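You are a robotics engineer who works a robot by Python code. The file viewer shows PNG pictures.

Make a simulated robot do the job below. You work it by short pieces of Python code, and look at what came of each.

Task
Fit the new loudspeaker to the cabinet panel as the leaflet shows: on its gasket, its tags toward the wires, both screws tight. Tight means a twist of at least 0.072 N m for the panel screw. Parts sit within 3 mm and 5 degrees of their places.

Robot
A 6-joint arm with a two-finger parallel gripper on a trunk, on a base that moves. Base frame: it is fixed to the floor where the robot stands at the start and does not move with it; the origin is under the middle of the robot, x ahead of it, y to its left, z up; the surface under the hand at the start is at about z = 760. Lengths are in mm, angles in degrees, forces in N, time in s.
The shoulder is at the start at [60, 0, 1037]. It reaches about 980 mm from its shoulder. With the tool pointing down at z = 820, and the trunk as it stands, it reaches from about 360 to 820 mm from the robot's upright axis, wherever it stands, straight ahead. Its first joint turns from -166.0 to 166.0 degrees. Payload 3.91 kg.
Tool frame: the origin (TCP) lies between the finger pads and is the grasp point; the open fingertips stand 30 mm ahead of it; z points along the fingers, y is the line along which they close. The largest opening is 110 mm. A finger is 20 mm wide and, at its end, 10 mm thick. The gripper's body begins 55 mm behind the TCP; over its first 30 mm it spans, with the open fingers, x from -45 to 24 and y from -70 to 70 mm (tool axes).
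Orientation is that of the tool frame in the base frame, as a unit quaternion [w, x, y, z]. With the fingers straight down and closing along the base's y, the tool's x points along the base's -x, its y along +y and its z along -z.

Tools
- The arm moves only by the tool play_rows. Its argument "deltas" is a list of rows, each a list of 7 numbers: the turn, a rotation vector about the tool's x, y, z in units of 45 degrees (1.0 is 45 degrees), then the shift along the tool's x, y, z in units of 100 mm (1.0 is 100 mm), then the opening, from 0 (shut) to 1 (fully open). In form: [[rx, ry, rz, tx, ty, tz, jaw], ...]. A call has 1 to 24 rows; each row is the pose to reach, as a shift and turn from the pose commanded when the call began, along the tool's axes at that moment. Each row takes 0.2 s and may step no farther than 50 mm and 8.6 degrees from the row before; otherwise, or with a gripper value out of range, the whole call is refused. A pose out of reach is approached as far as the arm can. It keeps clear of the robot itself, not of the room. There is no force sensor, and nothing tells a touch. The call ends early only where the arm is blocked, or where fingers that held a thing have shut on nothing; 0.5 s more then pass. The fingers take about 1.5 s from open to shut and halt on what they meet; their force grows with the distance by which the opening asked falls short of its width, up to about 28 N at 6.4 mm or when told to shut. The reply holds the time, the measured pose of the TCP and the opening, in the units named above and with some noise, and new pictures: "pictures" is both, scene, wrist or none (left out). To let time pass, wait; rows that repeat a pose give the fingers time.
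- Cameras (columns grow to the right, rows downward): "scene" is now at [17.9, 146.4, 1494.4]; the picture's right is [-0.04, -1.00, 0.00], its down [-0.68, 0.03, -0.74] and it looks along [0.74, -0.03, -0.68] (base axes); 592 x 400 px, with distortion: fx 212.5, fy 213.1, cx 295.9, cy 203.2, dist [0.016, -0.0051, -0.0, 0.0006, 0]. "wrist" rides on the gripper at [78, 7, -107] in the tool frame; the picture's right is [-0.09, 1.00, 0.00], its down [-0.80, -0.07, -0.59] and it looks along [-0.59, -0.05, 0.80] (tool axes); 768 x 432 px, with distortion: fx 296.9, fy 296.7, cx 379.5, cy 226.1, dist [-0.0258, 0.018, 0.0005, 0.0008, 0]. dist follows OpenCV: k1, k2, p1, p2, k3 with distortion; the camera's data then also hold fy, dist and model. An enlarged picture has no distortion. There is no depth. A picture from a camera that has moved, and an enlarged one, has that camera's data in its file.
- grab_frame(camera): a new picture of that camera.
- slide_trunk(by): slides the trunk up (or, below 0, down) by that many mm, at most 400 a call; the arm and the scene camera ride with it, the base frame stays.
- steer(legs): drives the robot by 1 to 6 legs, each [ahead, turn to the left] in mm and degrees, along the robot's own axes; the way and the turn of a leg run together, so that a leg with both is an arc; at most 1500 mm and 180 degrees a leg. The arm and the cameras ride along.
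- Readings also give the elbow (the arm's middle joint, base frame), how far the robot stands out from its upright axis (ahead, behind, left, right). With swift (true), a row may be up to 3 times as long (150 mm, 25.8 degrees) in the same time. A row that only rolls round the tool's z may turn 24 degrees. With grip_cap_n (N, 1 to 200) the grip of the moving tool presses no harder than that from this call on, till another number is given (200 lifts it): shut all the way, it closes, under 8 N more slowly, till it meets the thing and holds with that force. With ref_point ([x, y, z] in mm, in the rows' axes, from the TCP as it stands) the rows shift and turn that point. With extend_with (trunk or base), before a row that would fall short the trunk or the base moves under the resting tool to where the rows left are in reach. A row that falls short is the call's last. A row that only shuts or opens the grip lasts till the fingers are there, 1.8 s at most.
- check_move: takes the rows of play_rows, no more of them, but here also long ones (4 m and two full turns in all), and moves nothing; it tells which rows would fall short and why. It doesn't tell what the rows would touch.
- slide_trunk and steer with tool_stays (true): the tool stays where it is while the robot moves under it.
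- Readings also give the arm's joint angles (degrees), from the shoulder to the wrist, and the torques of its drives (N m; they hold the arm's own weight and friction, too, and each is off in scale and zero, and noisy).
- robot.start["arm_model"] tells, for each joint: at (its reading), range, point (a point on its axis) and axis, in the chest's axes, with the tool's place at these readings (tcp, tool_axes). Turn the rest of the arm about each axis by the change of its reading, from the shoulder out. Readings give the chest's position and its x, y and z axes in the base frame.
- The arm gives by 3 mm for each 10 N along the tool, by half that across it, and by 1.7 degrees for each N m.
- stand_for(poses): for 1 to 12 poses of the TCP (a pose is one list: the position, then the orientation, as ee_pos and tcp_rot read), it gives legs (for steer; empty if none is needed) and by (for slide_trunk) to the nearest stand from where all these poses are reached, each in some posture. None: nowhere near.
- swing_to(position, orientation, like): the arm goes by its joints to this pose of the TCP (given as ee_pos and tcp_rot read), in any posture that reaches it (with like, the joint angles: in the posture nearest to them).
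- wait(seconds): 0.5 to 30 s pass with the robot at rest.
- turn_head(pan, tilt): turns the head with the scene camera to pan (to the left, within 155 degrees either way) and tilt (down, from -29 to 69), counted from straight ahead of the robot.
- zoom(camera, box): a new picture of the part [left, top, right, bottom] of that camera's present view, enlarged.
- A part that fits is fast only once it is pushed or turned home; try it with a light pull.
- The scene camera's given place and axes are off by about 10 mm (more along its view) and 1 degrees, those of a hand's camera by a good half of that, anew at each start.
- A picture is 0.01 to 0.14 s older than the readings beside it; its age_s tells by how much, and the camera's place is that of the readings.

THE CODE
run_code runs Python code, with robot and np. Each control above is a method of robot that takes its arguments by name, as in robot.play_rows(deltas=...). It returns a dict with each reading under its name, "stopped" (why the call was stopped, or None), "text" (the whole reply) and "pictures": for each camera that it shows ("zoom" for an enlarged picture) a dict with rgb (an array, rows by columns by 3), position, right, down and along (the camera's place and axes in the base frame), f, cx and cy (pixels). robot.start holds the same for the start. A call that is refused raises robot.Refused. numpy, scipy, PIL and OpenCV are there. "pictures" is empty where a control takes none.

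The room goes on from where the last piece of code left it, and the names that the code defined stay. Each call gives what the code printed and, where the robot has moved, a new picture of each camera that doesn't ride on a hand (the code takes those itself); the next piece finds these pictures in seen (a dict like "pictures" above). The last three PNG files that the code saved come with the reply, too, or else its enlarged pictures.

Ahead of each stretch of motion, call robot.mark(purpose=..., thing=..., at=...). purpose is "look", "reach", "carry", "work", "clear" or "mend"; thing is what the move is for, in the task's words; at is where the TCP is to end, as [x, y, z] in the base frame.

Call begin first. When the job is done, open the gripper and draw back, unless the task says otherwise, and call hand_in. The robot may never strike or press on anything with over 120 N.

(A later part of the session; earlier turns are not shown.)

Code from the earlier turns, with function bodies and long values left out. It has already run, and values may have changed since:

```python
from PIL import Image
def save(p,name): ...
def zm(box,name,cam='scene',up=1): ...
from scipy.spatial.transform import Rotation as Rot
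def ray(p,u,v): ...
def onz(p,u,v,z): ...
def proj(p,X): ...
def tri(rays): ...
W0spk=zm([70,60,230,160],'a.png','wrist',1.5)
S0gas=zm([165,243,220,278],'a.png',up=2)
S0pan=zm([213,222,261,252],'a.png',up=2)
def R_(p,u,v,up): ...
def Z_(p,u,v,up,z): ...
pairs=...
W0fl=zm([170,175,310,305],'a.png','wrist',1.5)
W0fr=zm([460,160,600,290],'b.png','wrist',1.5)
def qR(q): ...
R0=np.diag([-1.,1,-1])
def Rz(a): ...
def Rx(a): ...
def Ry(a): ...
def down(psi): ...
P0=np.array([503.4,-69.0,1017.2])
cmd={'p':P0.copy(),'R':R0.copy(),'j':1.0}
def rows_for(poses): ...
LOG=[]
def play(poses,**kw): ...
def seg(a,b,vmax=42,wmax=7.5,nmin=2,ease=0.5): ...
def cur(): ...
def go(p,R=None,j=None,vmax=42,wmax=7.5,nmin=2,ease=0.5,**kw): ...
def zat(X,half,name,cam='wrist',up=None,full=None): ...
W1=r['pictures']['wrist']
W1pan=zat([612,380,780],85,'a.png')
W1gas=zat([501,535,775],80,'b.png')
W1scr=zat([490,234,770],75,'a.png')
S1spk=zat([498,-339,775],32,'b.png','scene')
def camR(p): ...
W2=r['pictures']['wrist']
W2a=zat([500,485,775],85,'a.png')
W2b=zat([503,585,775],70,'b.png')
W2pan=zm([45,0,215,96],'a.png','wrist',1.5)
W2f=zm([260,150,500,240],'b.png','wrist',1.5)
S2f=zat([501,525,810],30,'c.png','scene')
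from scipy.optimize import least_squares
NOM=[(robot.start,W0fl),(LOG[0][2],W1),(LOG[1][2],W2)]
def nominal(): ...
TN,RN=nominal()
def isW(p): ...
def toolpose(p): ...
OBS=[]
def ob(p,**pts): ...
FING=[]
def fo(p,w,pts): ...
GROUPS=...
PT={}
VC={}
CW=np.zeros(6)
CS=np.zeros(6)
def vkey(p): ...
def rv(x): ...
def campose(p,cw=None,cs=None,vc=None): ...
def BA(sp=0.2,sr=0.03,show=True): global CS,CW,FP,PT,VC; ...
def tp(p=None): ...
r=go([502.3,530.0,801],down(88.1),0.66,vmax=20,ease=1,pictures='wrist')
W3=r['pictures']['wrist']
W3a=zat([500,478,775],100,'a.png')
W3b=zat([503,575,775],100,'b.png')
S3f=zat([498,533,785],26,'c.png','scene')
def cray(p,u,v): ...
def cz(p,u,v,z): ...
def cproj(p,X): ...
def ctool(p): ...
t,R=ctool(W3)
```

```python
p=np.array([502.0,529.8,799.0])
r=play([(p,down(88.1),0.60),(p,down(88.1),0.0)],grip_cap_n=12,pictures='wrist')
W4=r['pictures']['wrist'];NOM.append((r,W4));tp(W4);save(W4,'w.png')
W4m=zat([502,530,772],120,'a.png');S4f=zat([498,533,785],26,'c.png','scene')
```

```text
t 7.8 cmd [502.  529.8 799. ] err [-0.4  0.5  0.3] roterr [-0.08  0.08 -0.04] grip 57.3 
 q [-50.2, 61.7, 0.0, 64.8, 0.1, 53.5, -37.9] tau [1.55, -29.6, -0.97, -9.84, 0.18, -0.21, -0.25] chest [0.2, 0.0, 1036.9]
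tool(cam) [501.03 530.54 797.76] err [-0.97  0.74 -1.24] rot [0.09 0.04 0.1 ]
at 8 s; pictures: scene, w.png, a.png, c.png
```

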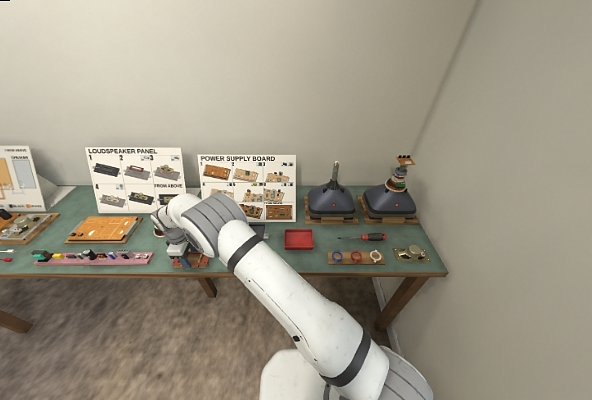

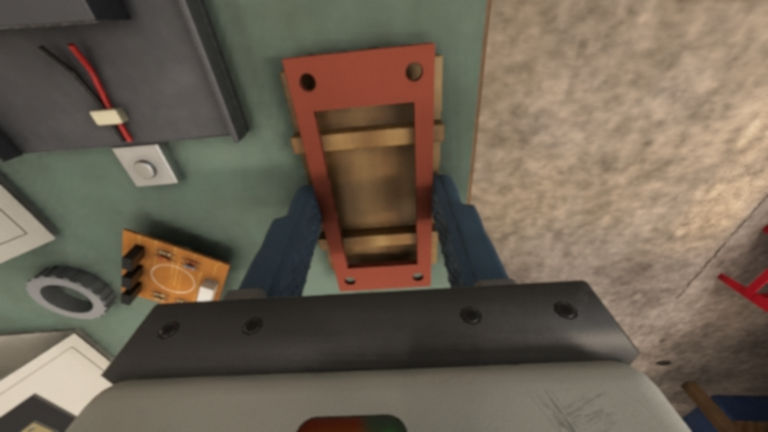

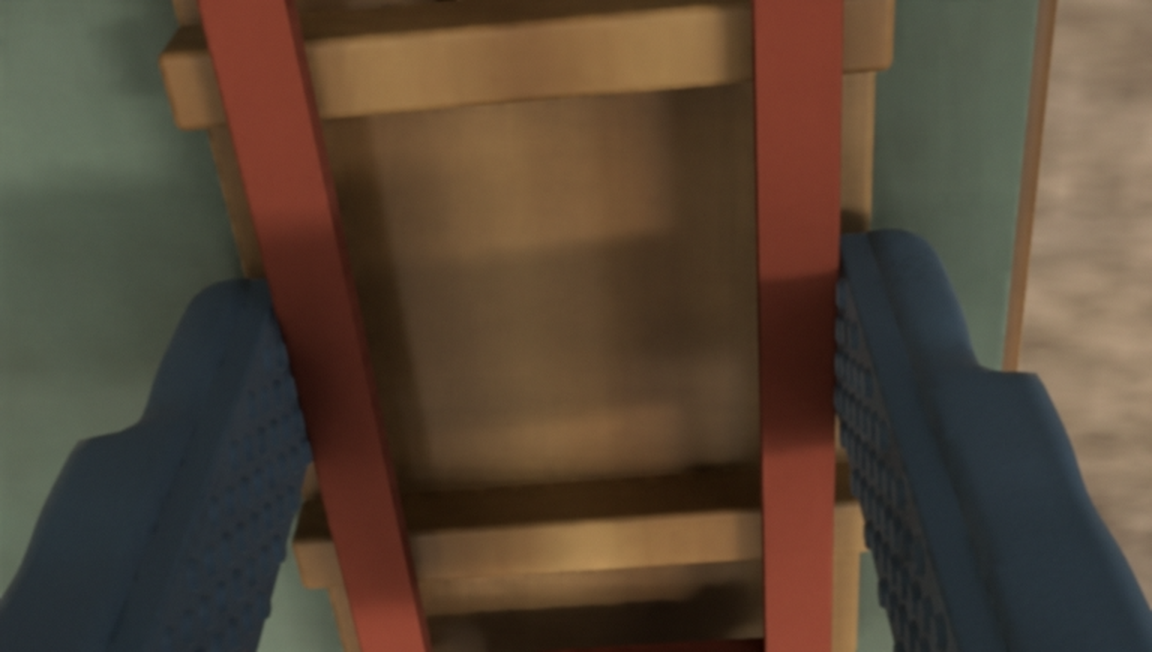

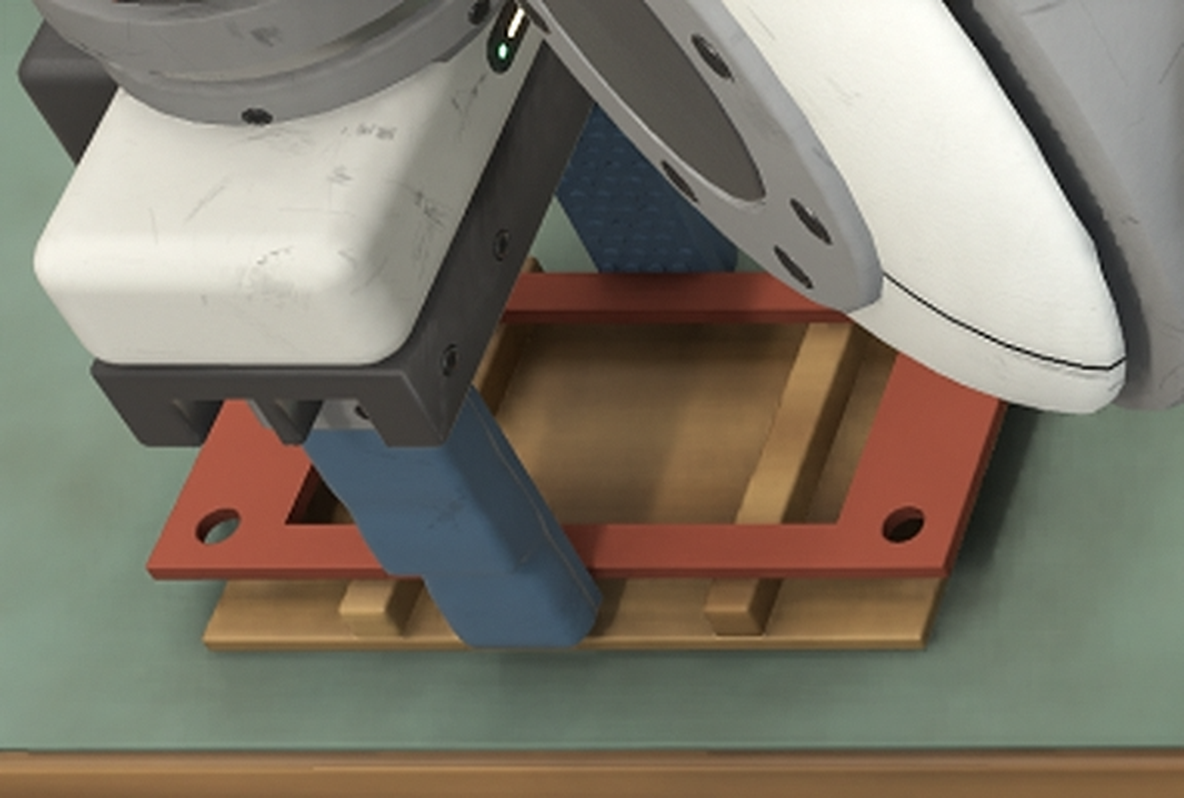

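```python
CMDV={vkey(W0fl):(P0,R0)}
for (p_,R_c,r_) in LOG: CMDV[vkey(r_['pictures']['wrist'])]=(p_,R_c)
def toolpose_cam(p):
    R=camR(p)@RN.T;return p['position']-R@TN,R
def toolpose(p):
    if vkey(p) not in CMDV: CMDV[vkey(p)]=(cmd['p'].copy(),cmd['R'].copy())
    return CMDV[vkey(p)]
def tp(p):
    toolpose(p);t,R=toolpose_cam(p);print('cam-read err',t-cmd['p'],'rot',Rot.from_matrix(R@cmd['R'].T).as_rotvec(degrees=True))
BA(0.4,0.06,True)
from scipy.interpolate import PchipInterpolator
def path(wps,vmax=42,wmax=7.5,ease=0.6,nmin=3):
    # smooth curve through way points (p,R,j), starting at the commanded pose
    w=[cur()]+[(np.array(p,float),R,j) for p,R,j in wps]
    d=[max(np.linalg.norm(b[0]-a[0])/vmax,Rot.from_matrix(a[1].T@b[1]).magnitude()*57.3/wmax,1.5) for a,b in zip(w,w[1:])]
    s=np.r_[0,np.cumsum(d)];fp=PchipInterpolator(s,[x[0] for x in w]);fj=PchipInterpolator(s,[x[2] for x in w])
    from scipy.spatial.transform import Slerp
    fr=Slerp(s,Rot.from_matrix([x[1] for x in w]));n=nmin
    while True:
        t=np.linspace(0,1,n+1);u=np.clip(((1-ease)*t+ease*(3*t*t-2*t**3))*s[-1],0,s[-1]);P=fp(u);Q=fr(u)
        if np.linalg.norm(np.diff(P,axis=0),axis=1).max()<=vmax*1.15 and (Q[:-1].inv()*Q[1:]).magnitude().max()*57.3<=min(wmax*1.12,8.5):break
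        n+=1
    return [(P[i],Q[i].as_matrix(),float(np.clip(fj(u[i]),0,1))) for i in range(1,n+1)]
def run(rows,**kw):
    pic=kw.pop('pictures',None)
    while len(rows)>24:
        r=play(rows[:24],**kw);rows=rows[24:]
        if r['stopped']:return r
    return play(rows,**kw,**({'pictures':pic} if pic else {}))
PC=np.mean([PT[k] for k in('holeFR','holeNL','pinFLtop','pinNRtop')],0);print(PC)
robot.mark(purpose='carry',thing='gasket',at=[float(PC[0]),float(PC[1]),811])
r=run(path([([503,528,826],down(88.1),0),([560,450,848],down(88.1),0),([PC[0]-1,PC[1]+1.5,840],down(88.1),0),([PC[0],PC[1],825],down(88.1),0)],vmax=32),pictures='wrist')
W5=r['pictures']['wrist'];tp(W5);save(W5,'w.png')
W5a=zm([270,25,470,137],'a.png','wrist',1.5);W5b=zm([320,235,450,308],'b.png','wrist',1.5);S5=zat([PC[0],PC[1],790],28,'c.png','scene')
```

```text
chi2 146.27553365234638 dof 135 
CW [ 2.91  2.94  2.54  0.29 -0.47 -0.23] +- [0.62 0.28 0.98 0.06 0.08 0.07] 
CS [ 7.34 -1.67  2.15 -0.21  0.32  0.05] FP [0.13 0.62]
[ 425.1  -62.4 1123.4] [-0.01  0.07  0.23  0.03  0.03 -0.01]
[ 453.2  250.1 1038.2] [-0.   -0.06  0.24 -0.1  -0.07 -0.01]
[491.6 446.  965.8] [-0.48 -0.57 -1.16  0.03  0.08  0.1 ]
[494.  451.1 906.6] [ 0.47  0.57  0.68  0.03  0.01 -0.08]
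outlier boxNL [ 453.2  250.1 1038.2] [0.7 2.7]
fing [ 0.05  0.07 -0.37 -0.29  0.1   0.2   0.12  0.37  0.18 -0.35  0.31  0.8
 -0.38  0.03 -0.02 -0.82]
blkFL [504.49 263.55 765.9 ]
blkFR [502.6  193.84 765.86]
blkNL [475.   264.27 765.87]
blkNR [472.85 194.48 765.86]
boxFR [640.93 307.83 782.68]
boxNL [585.31 442.99 782.64]
boxNR [581.52 309.33 782.65]
gFL [533.37 593.87 776.75]
gFR [528.96 462.17 776.75]
gNL [475.58 595.53 776.74]
gNR [471.59 463.89 776.72]
ghFL [525.15 585.2  776.75]
ghFR [521.45 471.11 776.76]
ghNL [483.2  586.54 776.78]
ghNR [479.56 472.39 776.76]
giFL [524.84 574.33 776.76]
giFR [521.86 482.25 776.77]
giNL [483.01 575.53 776.77]
giNR [480.09 483.48 776.77]
hanghole [ 580.19 -248.79  785.98]
holeFR [632.56 317.77 782.7 ]
holeNL [594.06 432.93 782.73]
pinFLtop [636.27 431.46 793.48]
pinNRtop [590.34 318.66 793.43]
scrL [489.19 246.89 774.17]
scrR [488.2  210.99 774.17]
spkFL [ 533.35 -278.72  756.86]
spkFLh [ 524.72 -287.08  756.87]
spkFR [ 521.04 -410.99  756.86]
spkNL [ 475.35 -273.29  756.85]
spkNLh [ 482.45 -283.06  756.86]
spkNR [ 463.21 -405.22  756.86]
spkNRh [ 471.89 -397.6   756.86]
[613.31 375.2  788.09]
t 10.7 cmd [613.31 375.2  825.  ] err [-0.71 -1.6  -0.4 ] roterr [-0.08  0.08 -0.04] grip 57.3 
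 q [-34.0, 56.1, 0.0, 72.1, 0.1, 51.8, -54.1] tau [1.07, -29.02, -0.85, -9.55, 0.14, -0.17, -0.21] chest [0.2, 0.0, 1036.9]
cam-read err [-0.34 -2.01 -0.49] rot [0.12 0.   0.11]
at 11 s; pictures: scene, a.png, b.png, c.png
```

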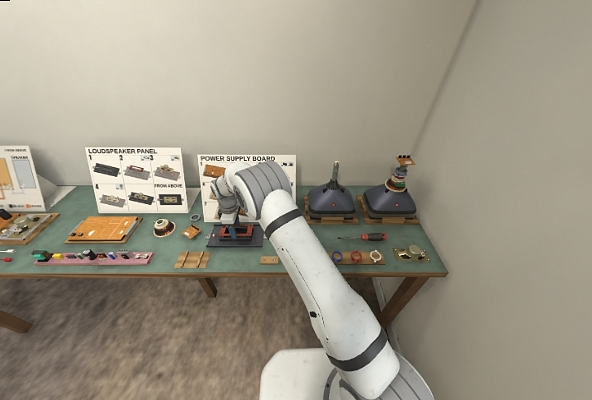

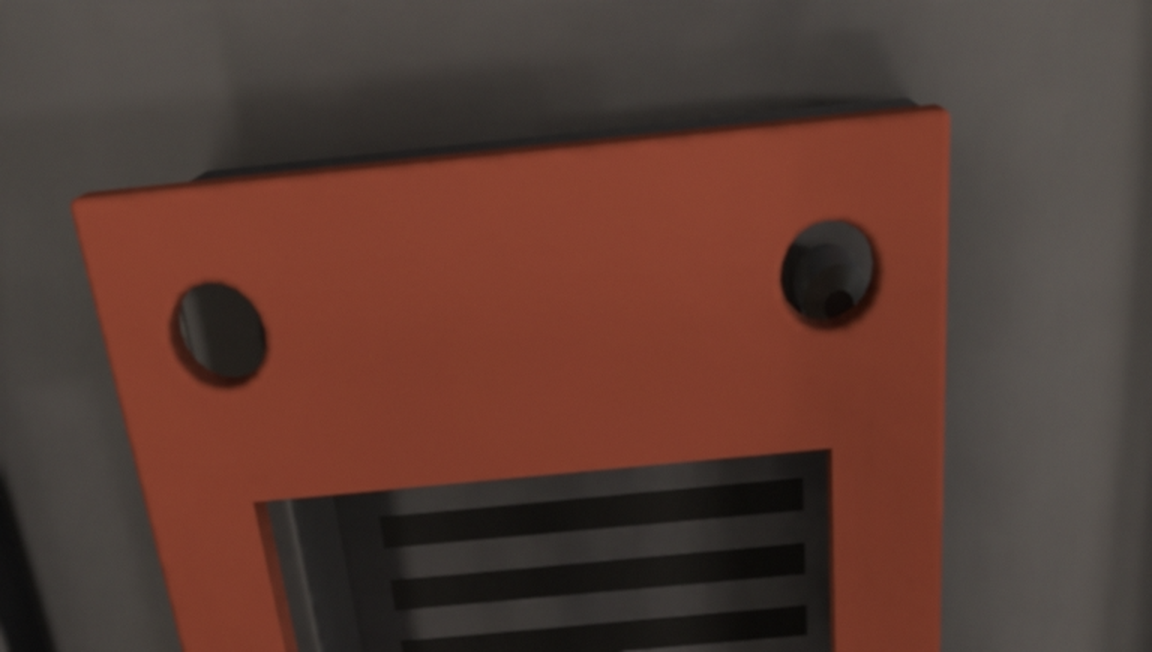

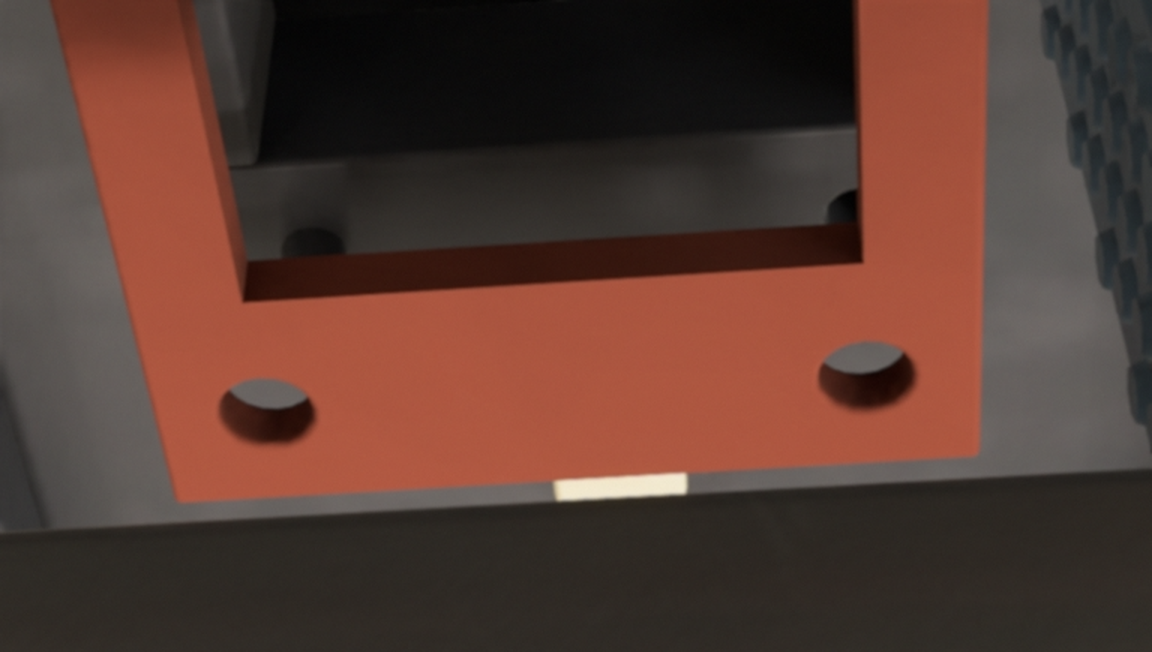

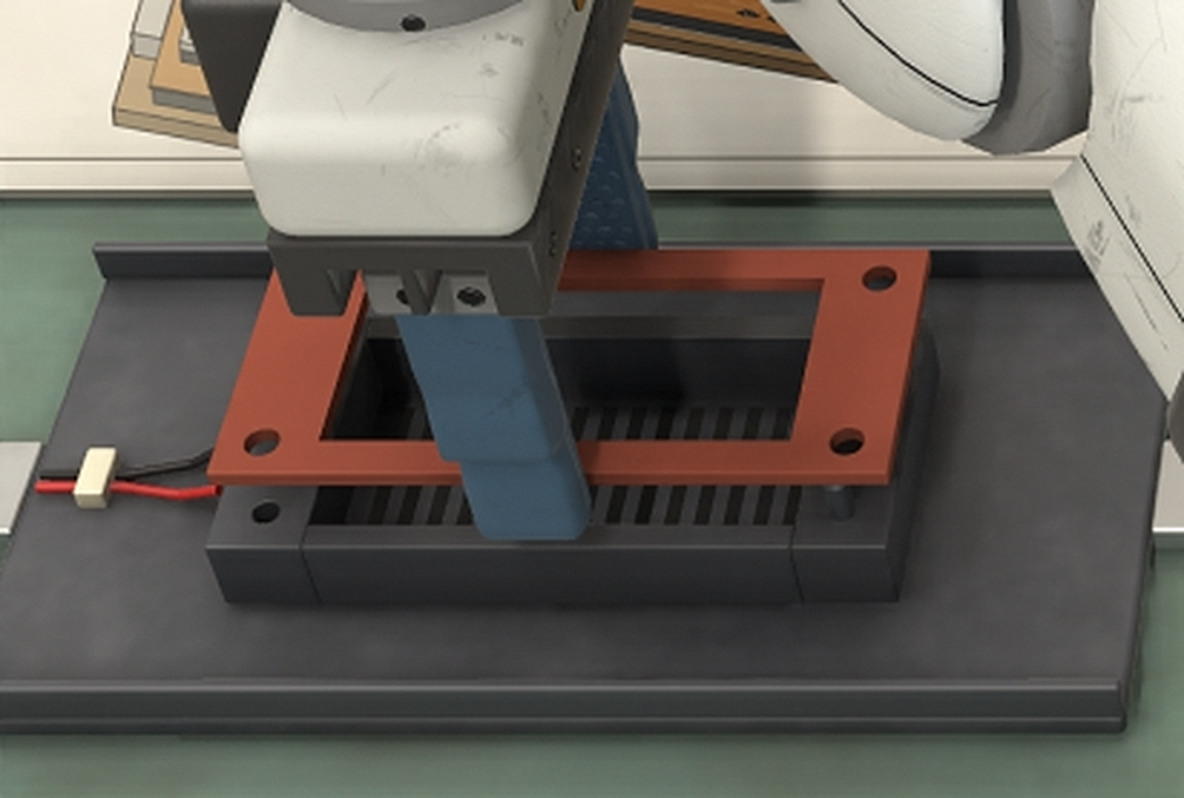

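```python
def rect(hx,hy,z=0):  # part frame: x away from the robot, y to the left
    return {'FL':[hx,hy,z],'FR':[hx,-hy,z],'NL':[-hx,hy,z],'NR':[-hx,-hy,z]}
H=rect(21,57);GI=rect(21,46)
def fitpose(obs,t0,yaw0):
    def res(x):
        R=rv(x[3:])@Rz(yaw0);return np.concatenate([cproj(p,x[:3]+R@np.array(X,float))-uv for p,X,uv in obs])
    s=least_squares(res,np.r_[t0,0,0,0]);print('pose',s.x[:3],'rx,ry,yaw',s.x[3:]+[0,0,yaw0],'rms px',np.sqrt(np.mean(s.fun**2)).round(2));return s.x[:3],rv(s.x[3:])@Rz(yaw0)
tg,Rg=fitpose([(W5a,H['FR'],(220,335)),(W5a,H['NR'],(831,275)),(W5a,GI['FR'],(253,502)),(W5a,GI['NR'],(832,448)),(W5b,H['FL'],(267,411)),(W5b,H['NL'],(867,375)),(W5b,GI['FL'],(243,303)),(W5b,GI['NL'],(864,263))],[613,375,800],-1.9)
print('pin seen by wrist',cz(W5a,839,303,PT['pinNRtop'][2]),'map',PT['pinNRtop'],'hole',tg+Rg@H['NR'])
print('far pin base front',cz(W5b,312,227,782.7),'map',PT['pinFLtop'],'hole',tg+Rg@H['FL'])
for k,uv,m in [('NL',(261,442),'holeNL'),('NR',(846.5,441),'pinNRtop'),('FR',(879,278),'holeFR')]:
    X=tg+Rg@H[k];print(k,'scene',cz(S5,*uv,X[2])-PT[m],'wrist',X-PT[m])
print(cz(S5,265,512,782.7)-PT['holeNL'])
```

```text
pose [613.22 373.11 802.49] rx,ry,yaw [ 0.25 -0.16 -1.74] rms px 1.14
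pin seen by wrist [589.26 320.14 793.43] map [590.34 318.66 793.43] hole [590.5  316.77 802.18]
far pin base front [634.37 430.85 782.7 ] map [636.27 431.46 793.48] hole [635.94 429.45 802.8 ]
NL scene [ 1.69 -3.06 19.96] wrist [-0.11 -2.22 19.96]
NR scene [ 2.16 -3.1   8.75] wrist [ 0.16 -1.88  8.75]
FR scene [ 1.93 -3.61 19.6 ] wrist [-0.08 -2.27 19.6 ]
[ 0.26  0.49 -0.03]
at 11 s; pictures: none, as the robot has not moved
```

```python
r=go(cmd['p']+[-1.2,3.2,-4.5],down(88.0),pictures='wrist')
W6=r['pictures']['wrist'];tp(W6)
W6a=zm([350,35,478,107],'a.png','wrist',1.5);W6b=zm([320,235,450,308],'b.png','wrist',1.5);S6=zat([PC[0],PC[1],790],28,'c.png','scene')
def bright(n,g=0.55):
    a=np.asarray(Image.open(n)).astype(float)/255;Image.fromarray((a**g*255).astype('uint8')).save(n)
bright('a.png');bright('b.png')
```

```text
t 11.5 cmd [612.11 378.4  820.5 ] err [ 0.09 -0.9  -0.2 ] roterr [-0.08  0.08  0.06] grip 57.3 
 q [-34.3, 56.8, 0.0, 71.4, 0.1, 51.9, -53.8] tau [1.56, -28.88, -0.96, -9.84, 0.25, -0.19, -0.29] chest [0.4, 0.0, 1036.9]
cam-read err [ 0.78 -0.02 -0.12] rot [-0.04  0.08  0.09]
at 11 s; pictures: scene, c.png, a.png, b.png
```

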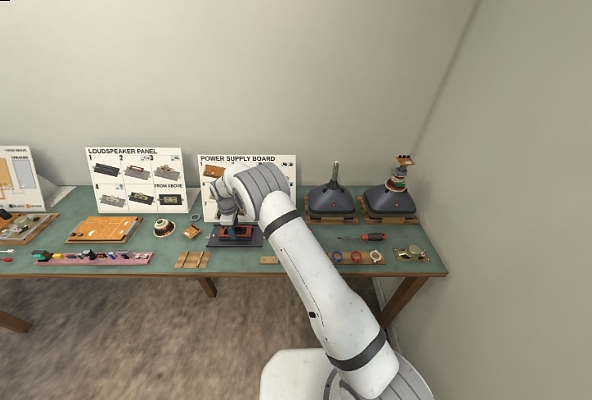

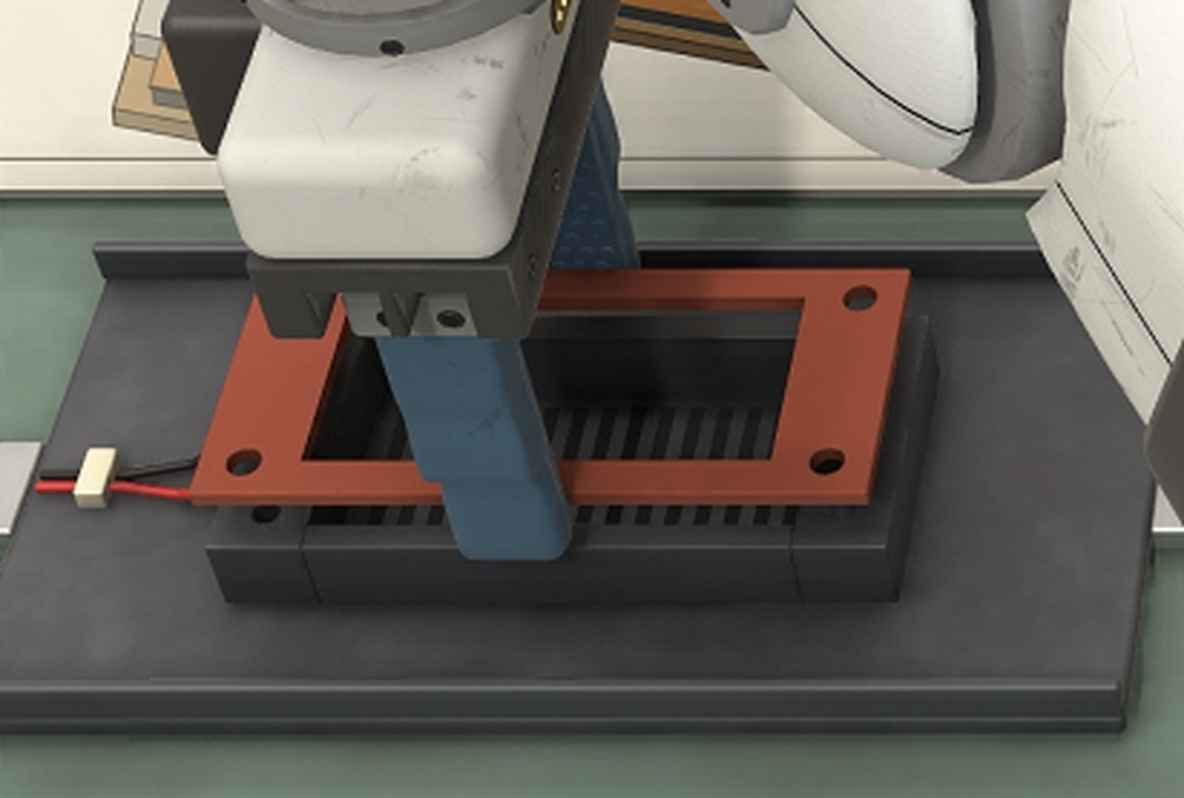

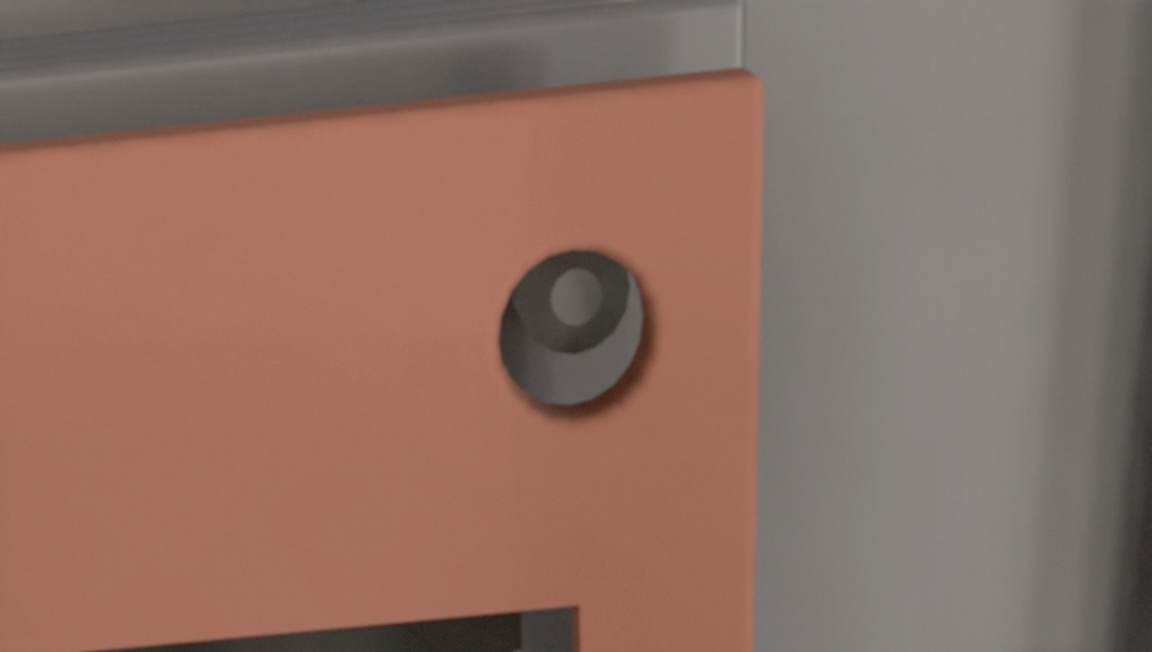

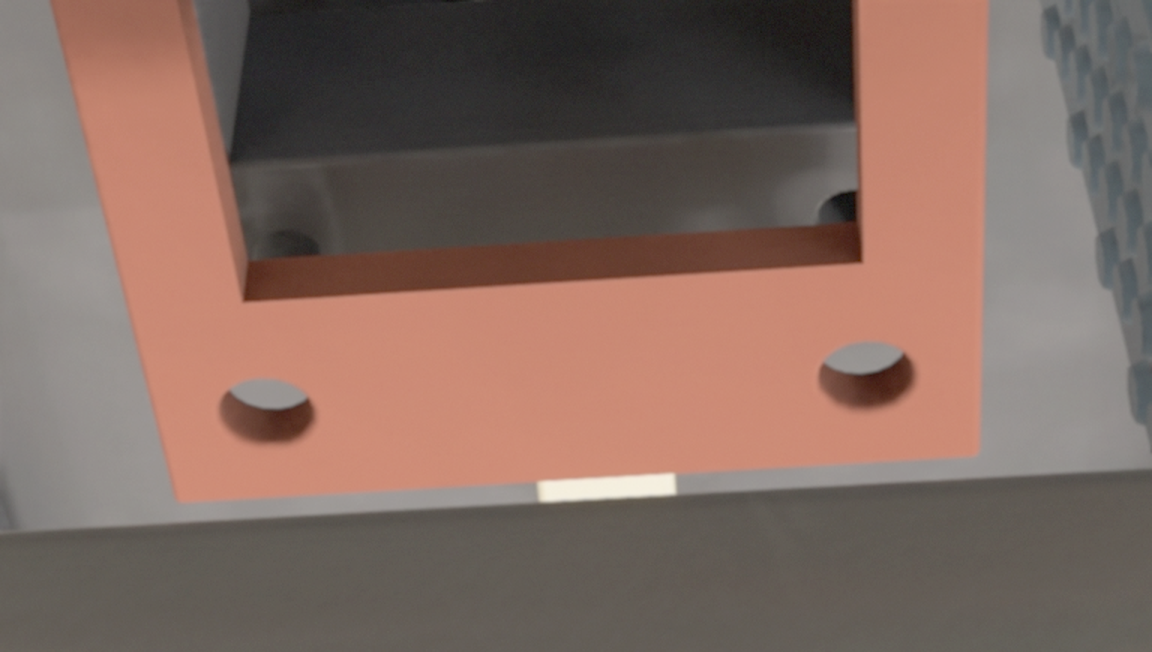

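```python
p=cmd['p']+[-0.3,-0.7,0];R=cmd['R']
r=play([(p+[0,0,-0.5],R,0),(p+[0,0,-2.5],R,0),(p+[0,0,-5],R,0),(p+[0,0,-7.3],R,0)],pictures='wrist')
W7=r['pictures']['wrist'];tp(W7)
W7a=zm([270,25,470,137],'a.png','wrist',1.5);W7b=zm([320,235,450,308],'b.png','wrist',1.5);S7=zat([PC[0],PC[1],790],28,'c.png','scene')
bright('a.png',.7);bright('b.png',.7)
```

```text
t 12.4 cmd [611.81 377.7  813.2 ] err [-0.11  0.5   0.5 ] roterr [-0.08 -0.08  0.06] grip 57.3 
 q [-34.3, 57.3, 0.0, 71.6, 0.1, 51.1, -53.8] tau [1.99, -26.67, -0.84, -8.88, 0.11, -0.07, -0.26] chest [-0.1, -0.1, 1036.9]
cam-read err [-0.14  0.47 -0.27] rot [0.06 0.   0.14]
at 12 s; pictures: scene, c.png, a.png, b.png
```

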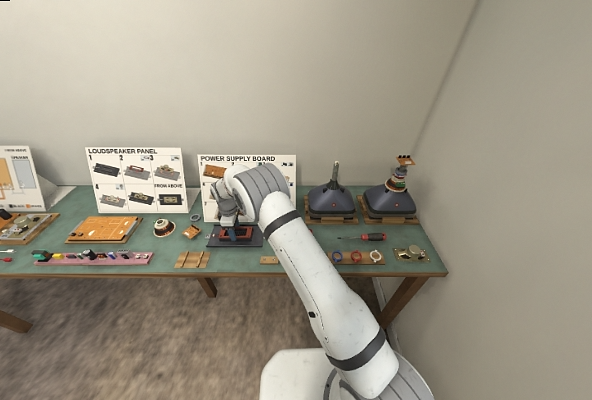

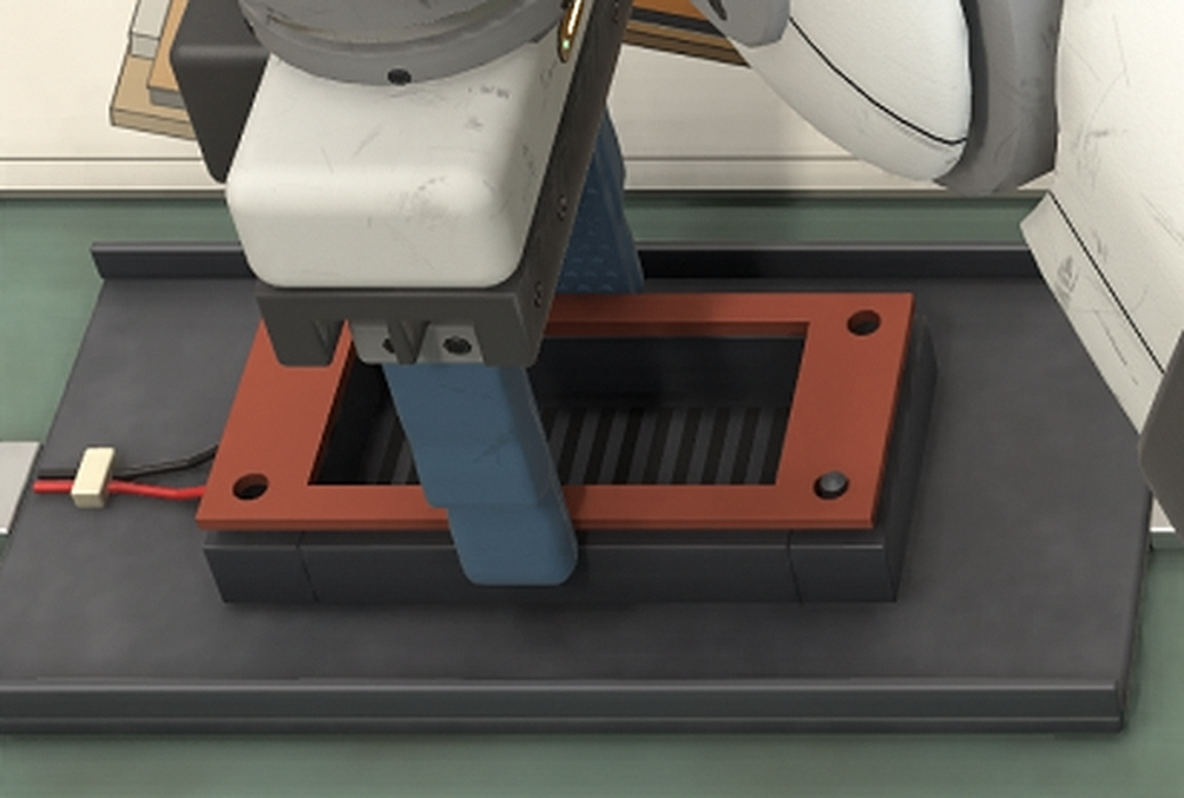

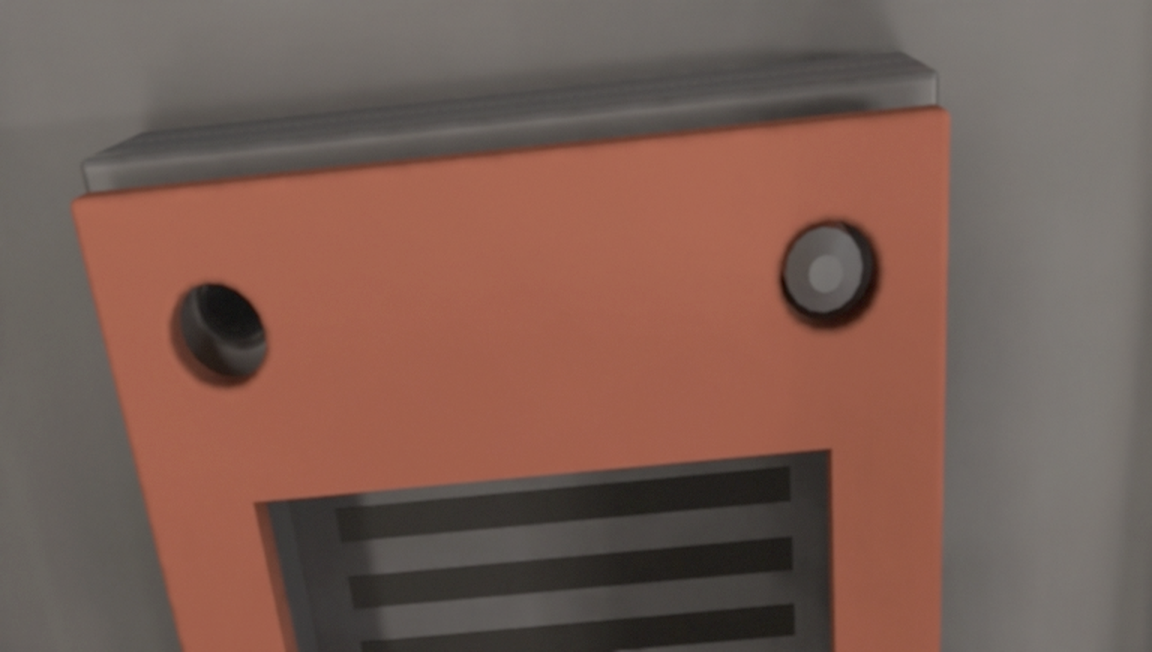

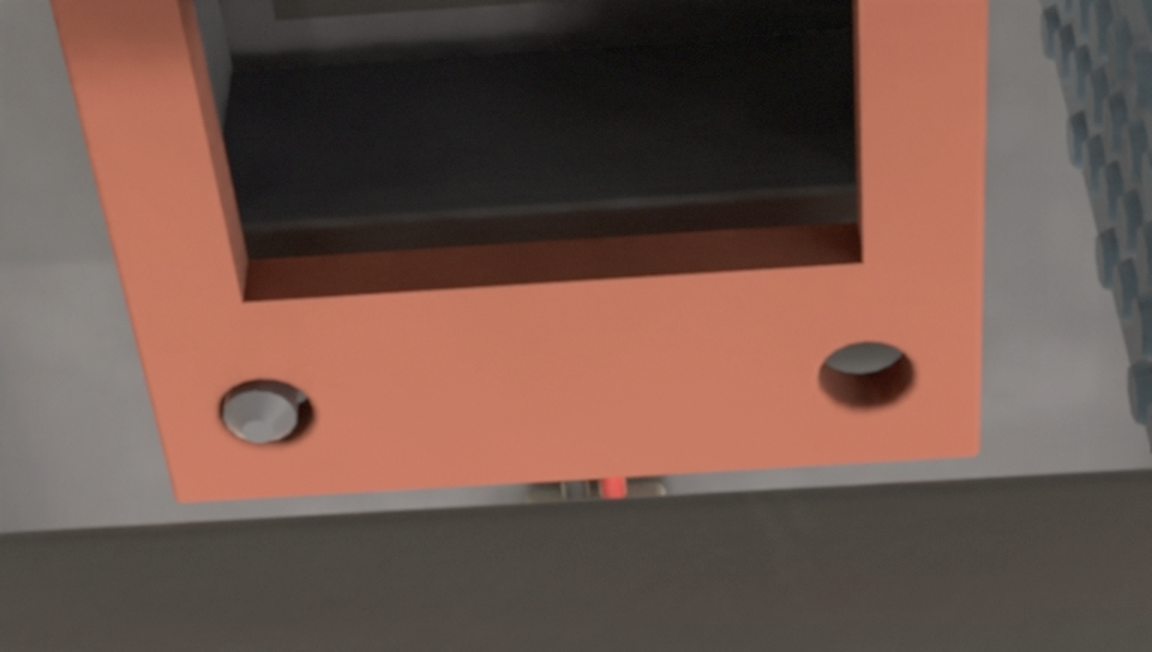

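```python
robot.mark(purpose='clear',thing='gasket',at=[611,376,850])
p=cmd['p'].copy();R=cmd['R']
r=play([(p,R,0.66),(p+[0,0,6],R,0.68),(p+[0,0,22],R,0.68),(p+[-1,-3,40],R,0.68)],pictures='wrist')
W8=r['pictures']['wrist'];tp(W8)
W8a=zat([611,322,786],80,'a.png');W8b=zat([615,430,786],64,'b.png');S8=zat([PC[0],PC[1],790],28,'c.png','scene')
bright('a.png',.7);bright('b.png',.7)
```

```text
t 14.3 cmd [610.81 374.7  853.2 ] err [-0.71  0.4  -2.1 ] roterr [-0.08 -0.08  0.06] grip 75.6 
 q [-34.3, 53.7, 0.0, 72.3, 0.0, 53.9, -53.8] tau [1.57, -27.61, -0.95, -10.21, 0.18, -0.05, -0.23] chest [0.2, 0.0, 1036.9]
cam-read err [ 0.66  1.37 -2.07] rot [ 0.06 -0.02  0.17]
at 14 s; pictures: scene, c.png, a.png, b.png
```

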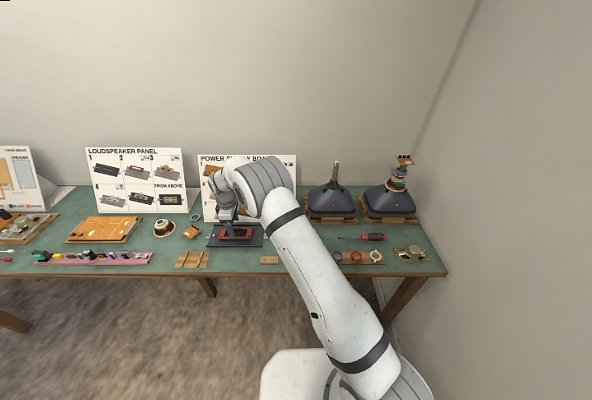

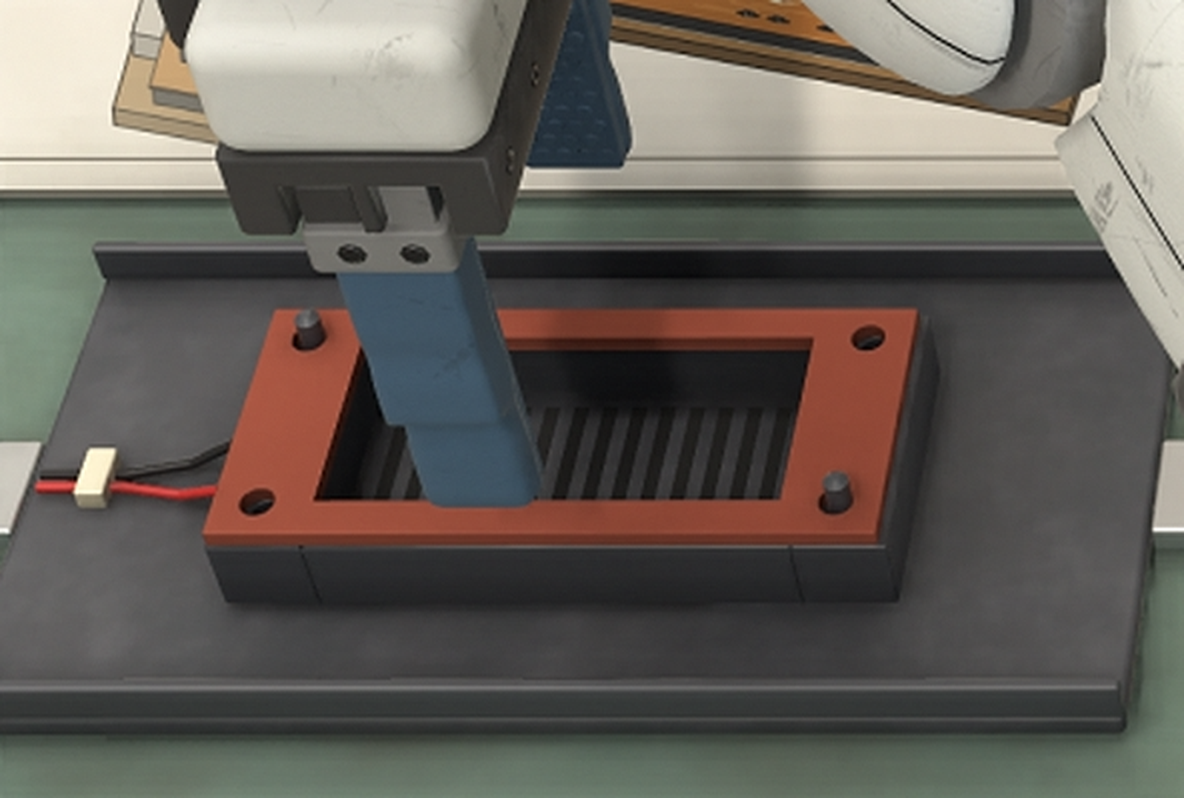

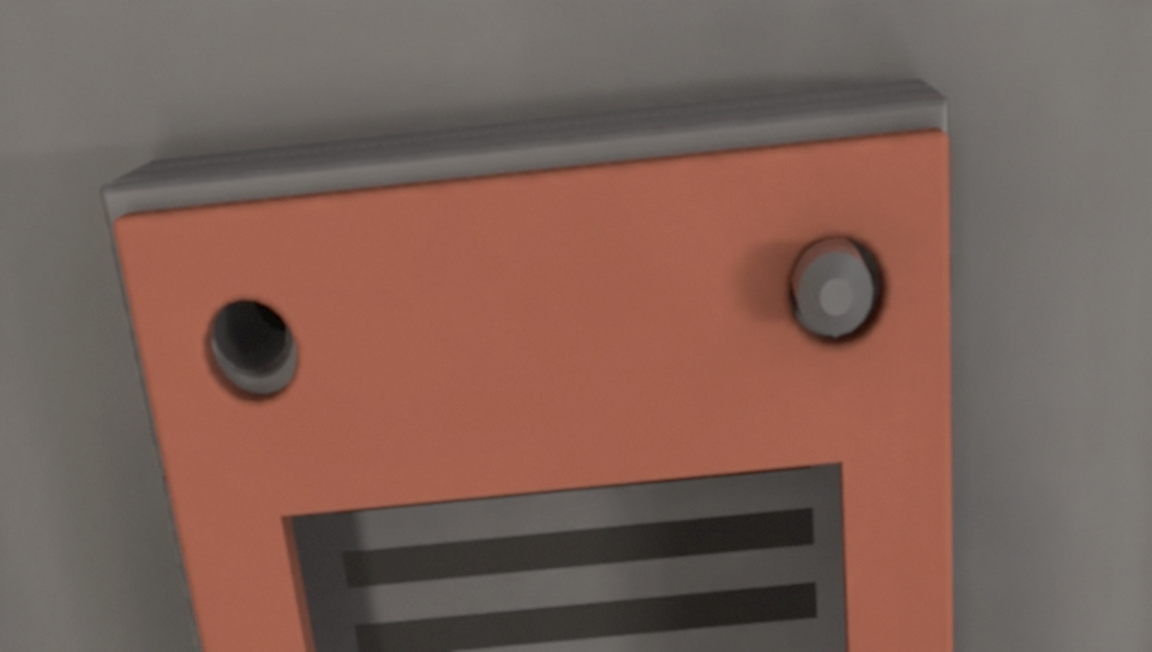

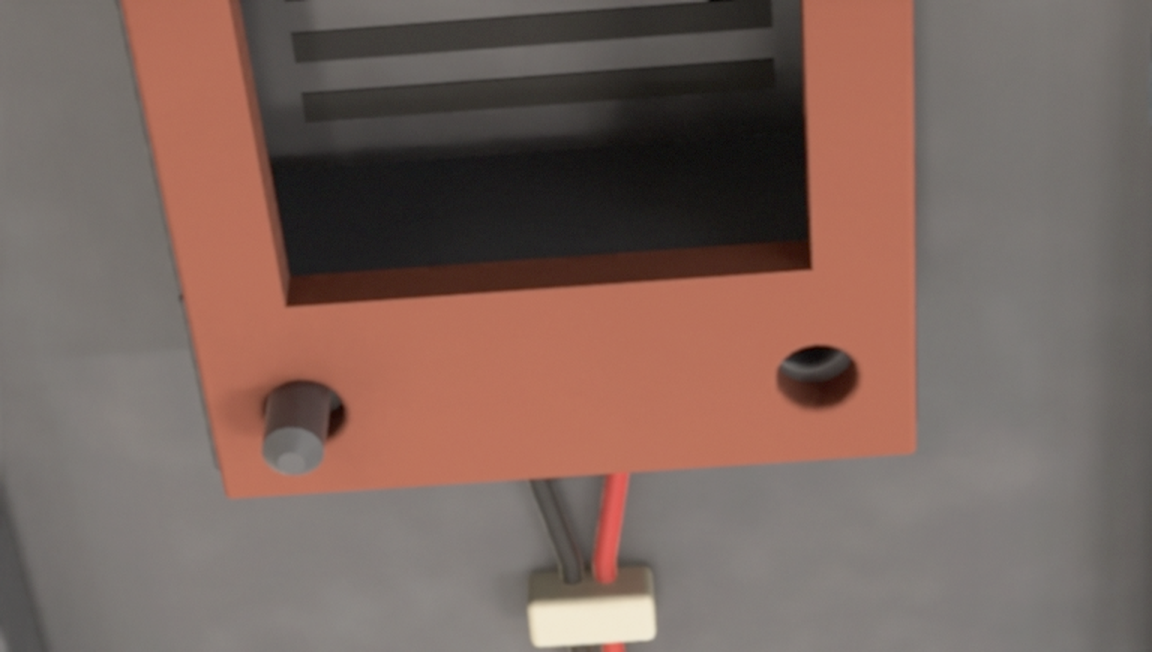

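```python
print(tri([cray(W0spk,423,382),cray(S1spk,635,357)]))
ob(W8a,pinNRtop=(836,297),boxNR=(946,100),boxFR=(101,191),g2FR=(252,351),g2iFR=(280,517),g2iNR=(843,461))
ob(W8b,pinFLtop=(291,462),g2NL=(818,377),g2iNL=(812,269))
ob(S8,g2FR=(868,338),g2NL=(256,501),g2iFR=(815,338),g2iNR=(780,499),g2iNL=(313,500))
robot.mark(purpose='reach',thing='loudspeaker',at=[498,-342,815])
rows=path([([560,200,900],down(45),0.66),([505,-200,900],down(-60),0.64),([498,-338,870],down(-95.3),0.62)],vmax=43,wmax=7.7,ease=0.25);print(len(rows))
print(robot.check_move(deltas=rows_for(rows[:24]))['text'])
```

```text
(array([ 495.9 , -339.84,  800.1 ]), [0.22, 0.22])
25
every row is in reach
at 14 s; pictures: scene
```

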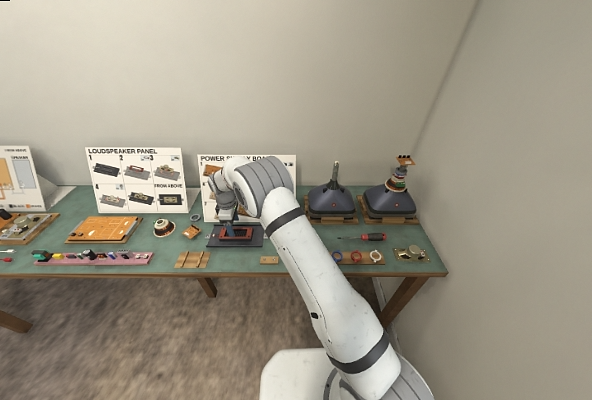

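```python
rows=path([([560,200,900],down(45),0.66),([505,-200,900],down(-60),0.64),([498,-338,870],down(-95.3),0.62)],vmax=43,wmax=7.7,ease=0.2);print(len(rows))
r=run(rows,pictures='wrist')
W9=r['pictures']['wrist'];tp(W9);save(W9,'w.png')
W9a=zat([503,-288,758],80,'a.png');W9b=zat([498,-342,795],90,'b.png')
```

```text
24
t 19.6 cmd [ 498. -338.  870.] err [-0.2 -0.8 -4. ] roterr [-0.15  0.17 -0.21] grip 69.4 
 q [37.6, 38.8, 0.0, 99.7, -0.3, 41.5, 58.0] tau [1.29, -23.47, -0.79, -8.61, 0.13, -0.17, -0.21] chest [0.1, 0.1, 1036.9]
cam-read err [ 0.37 -1.04 -3.57] rot [-0.1   0.21 -0.01]
at 20 s; pictures: scene, w.png, a.png, b.png
```

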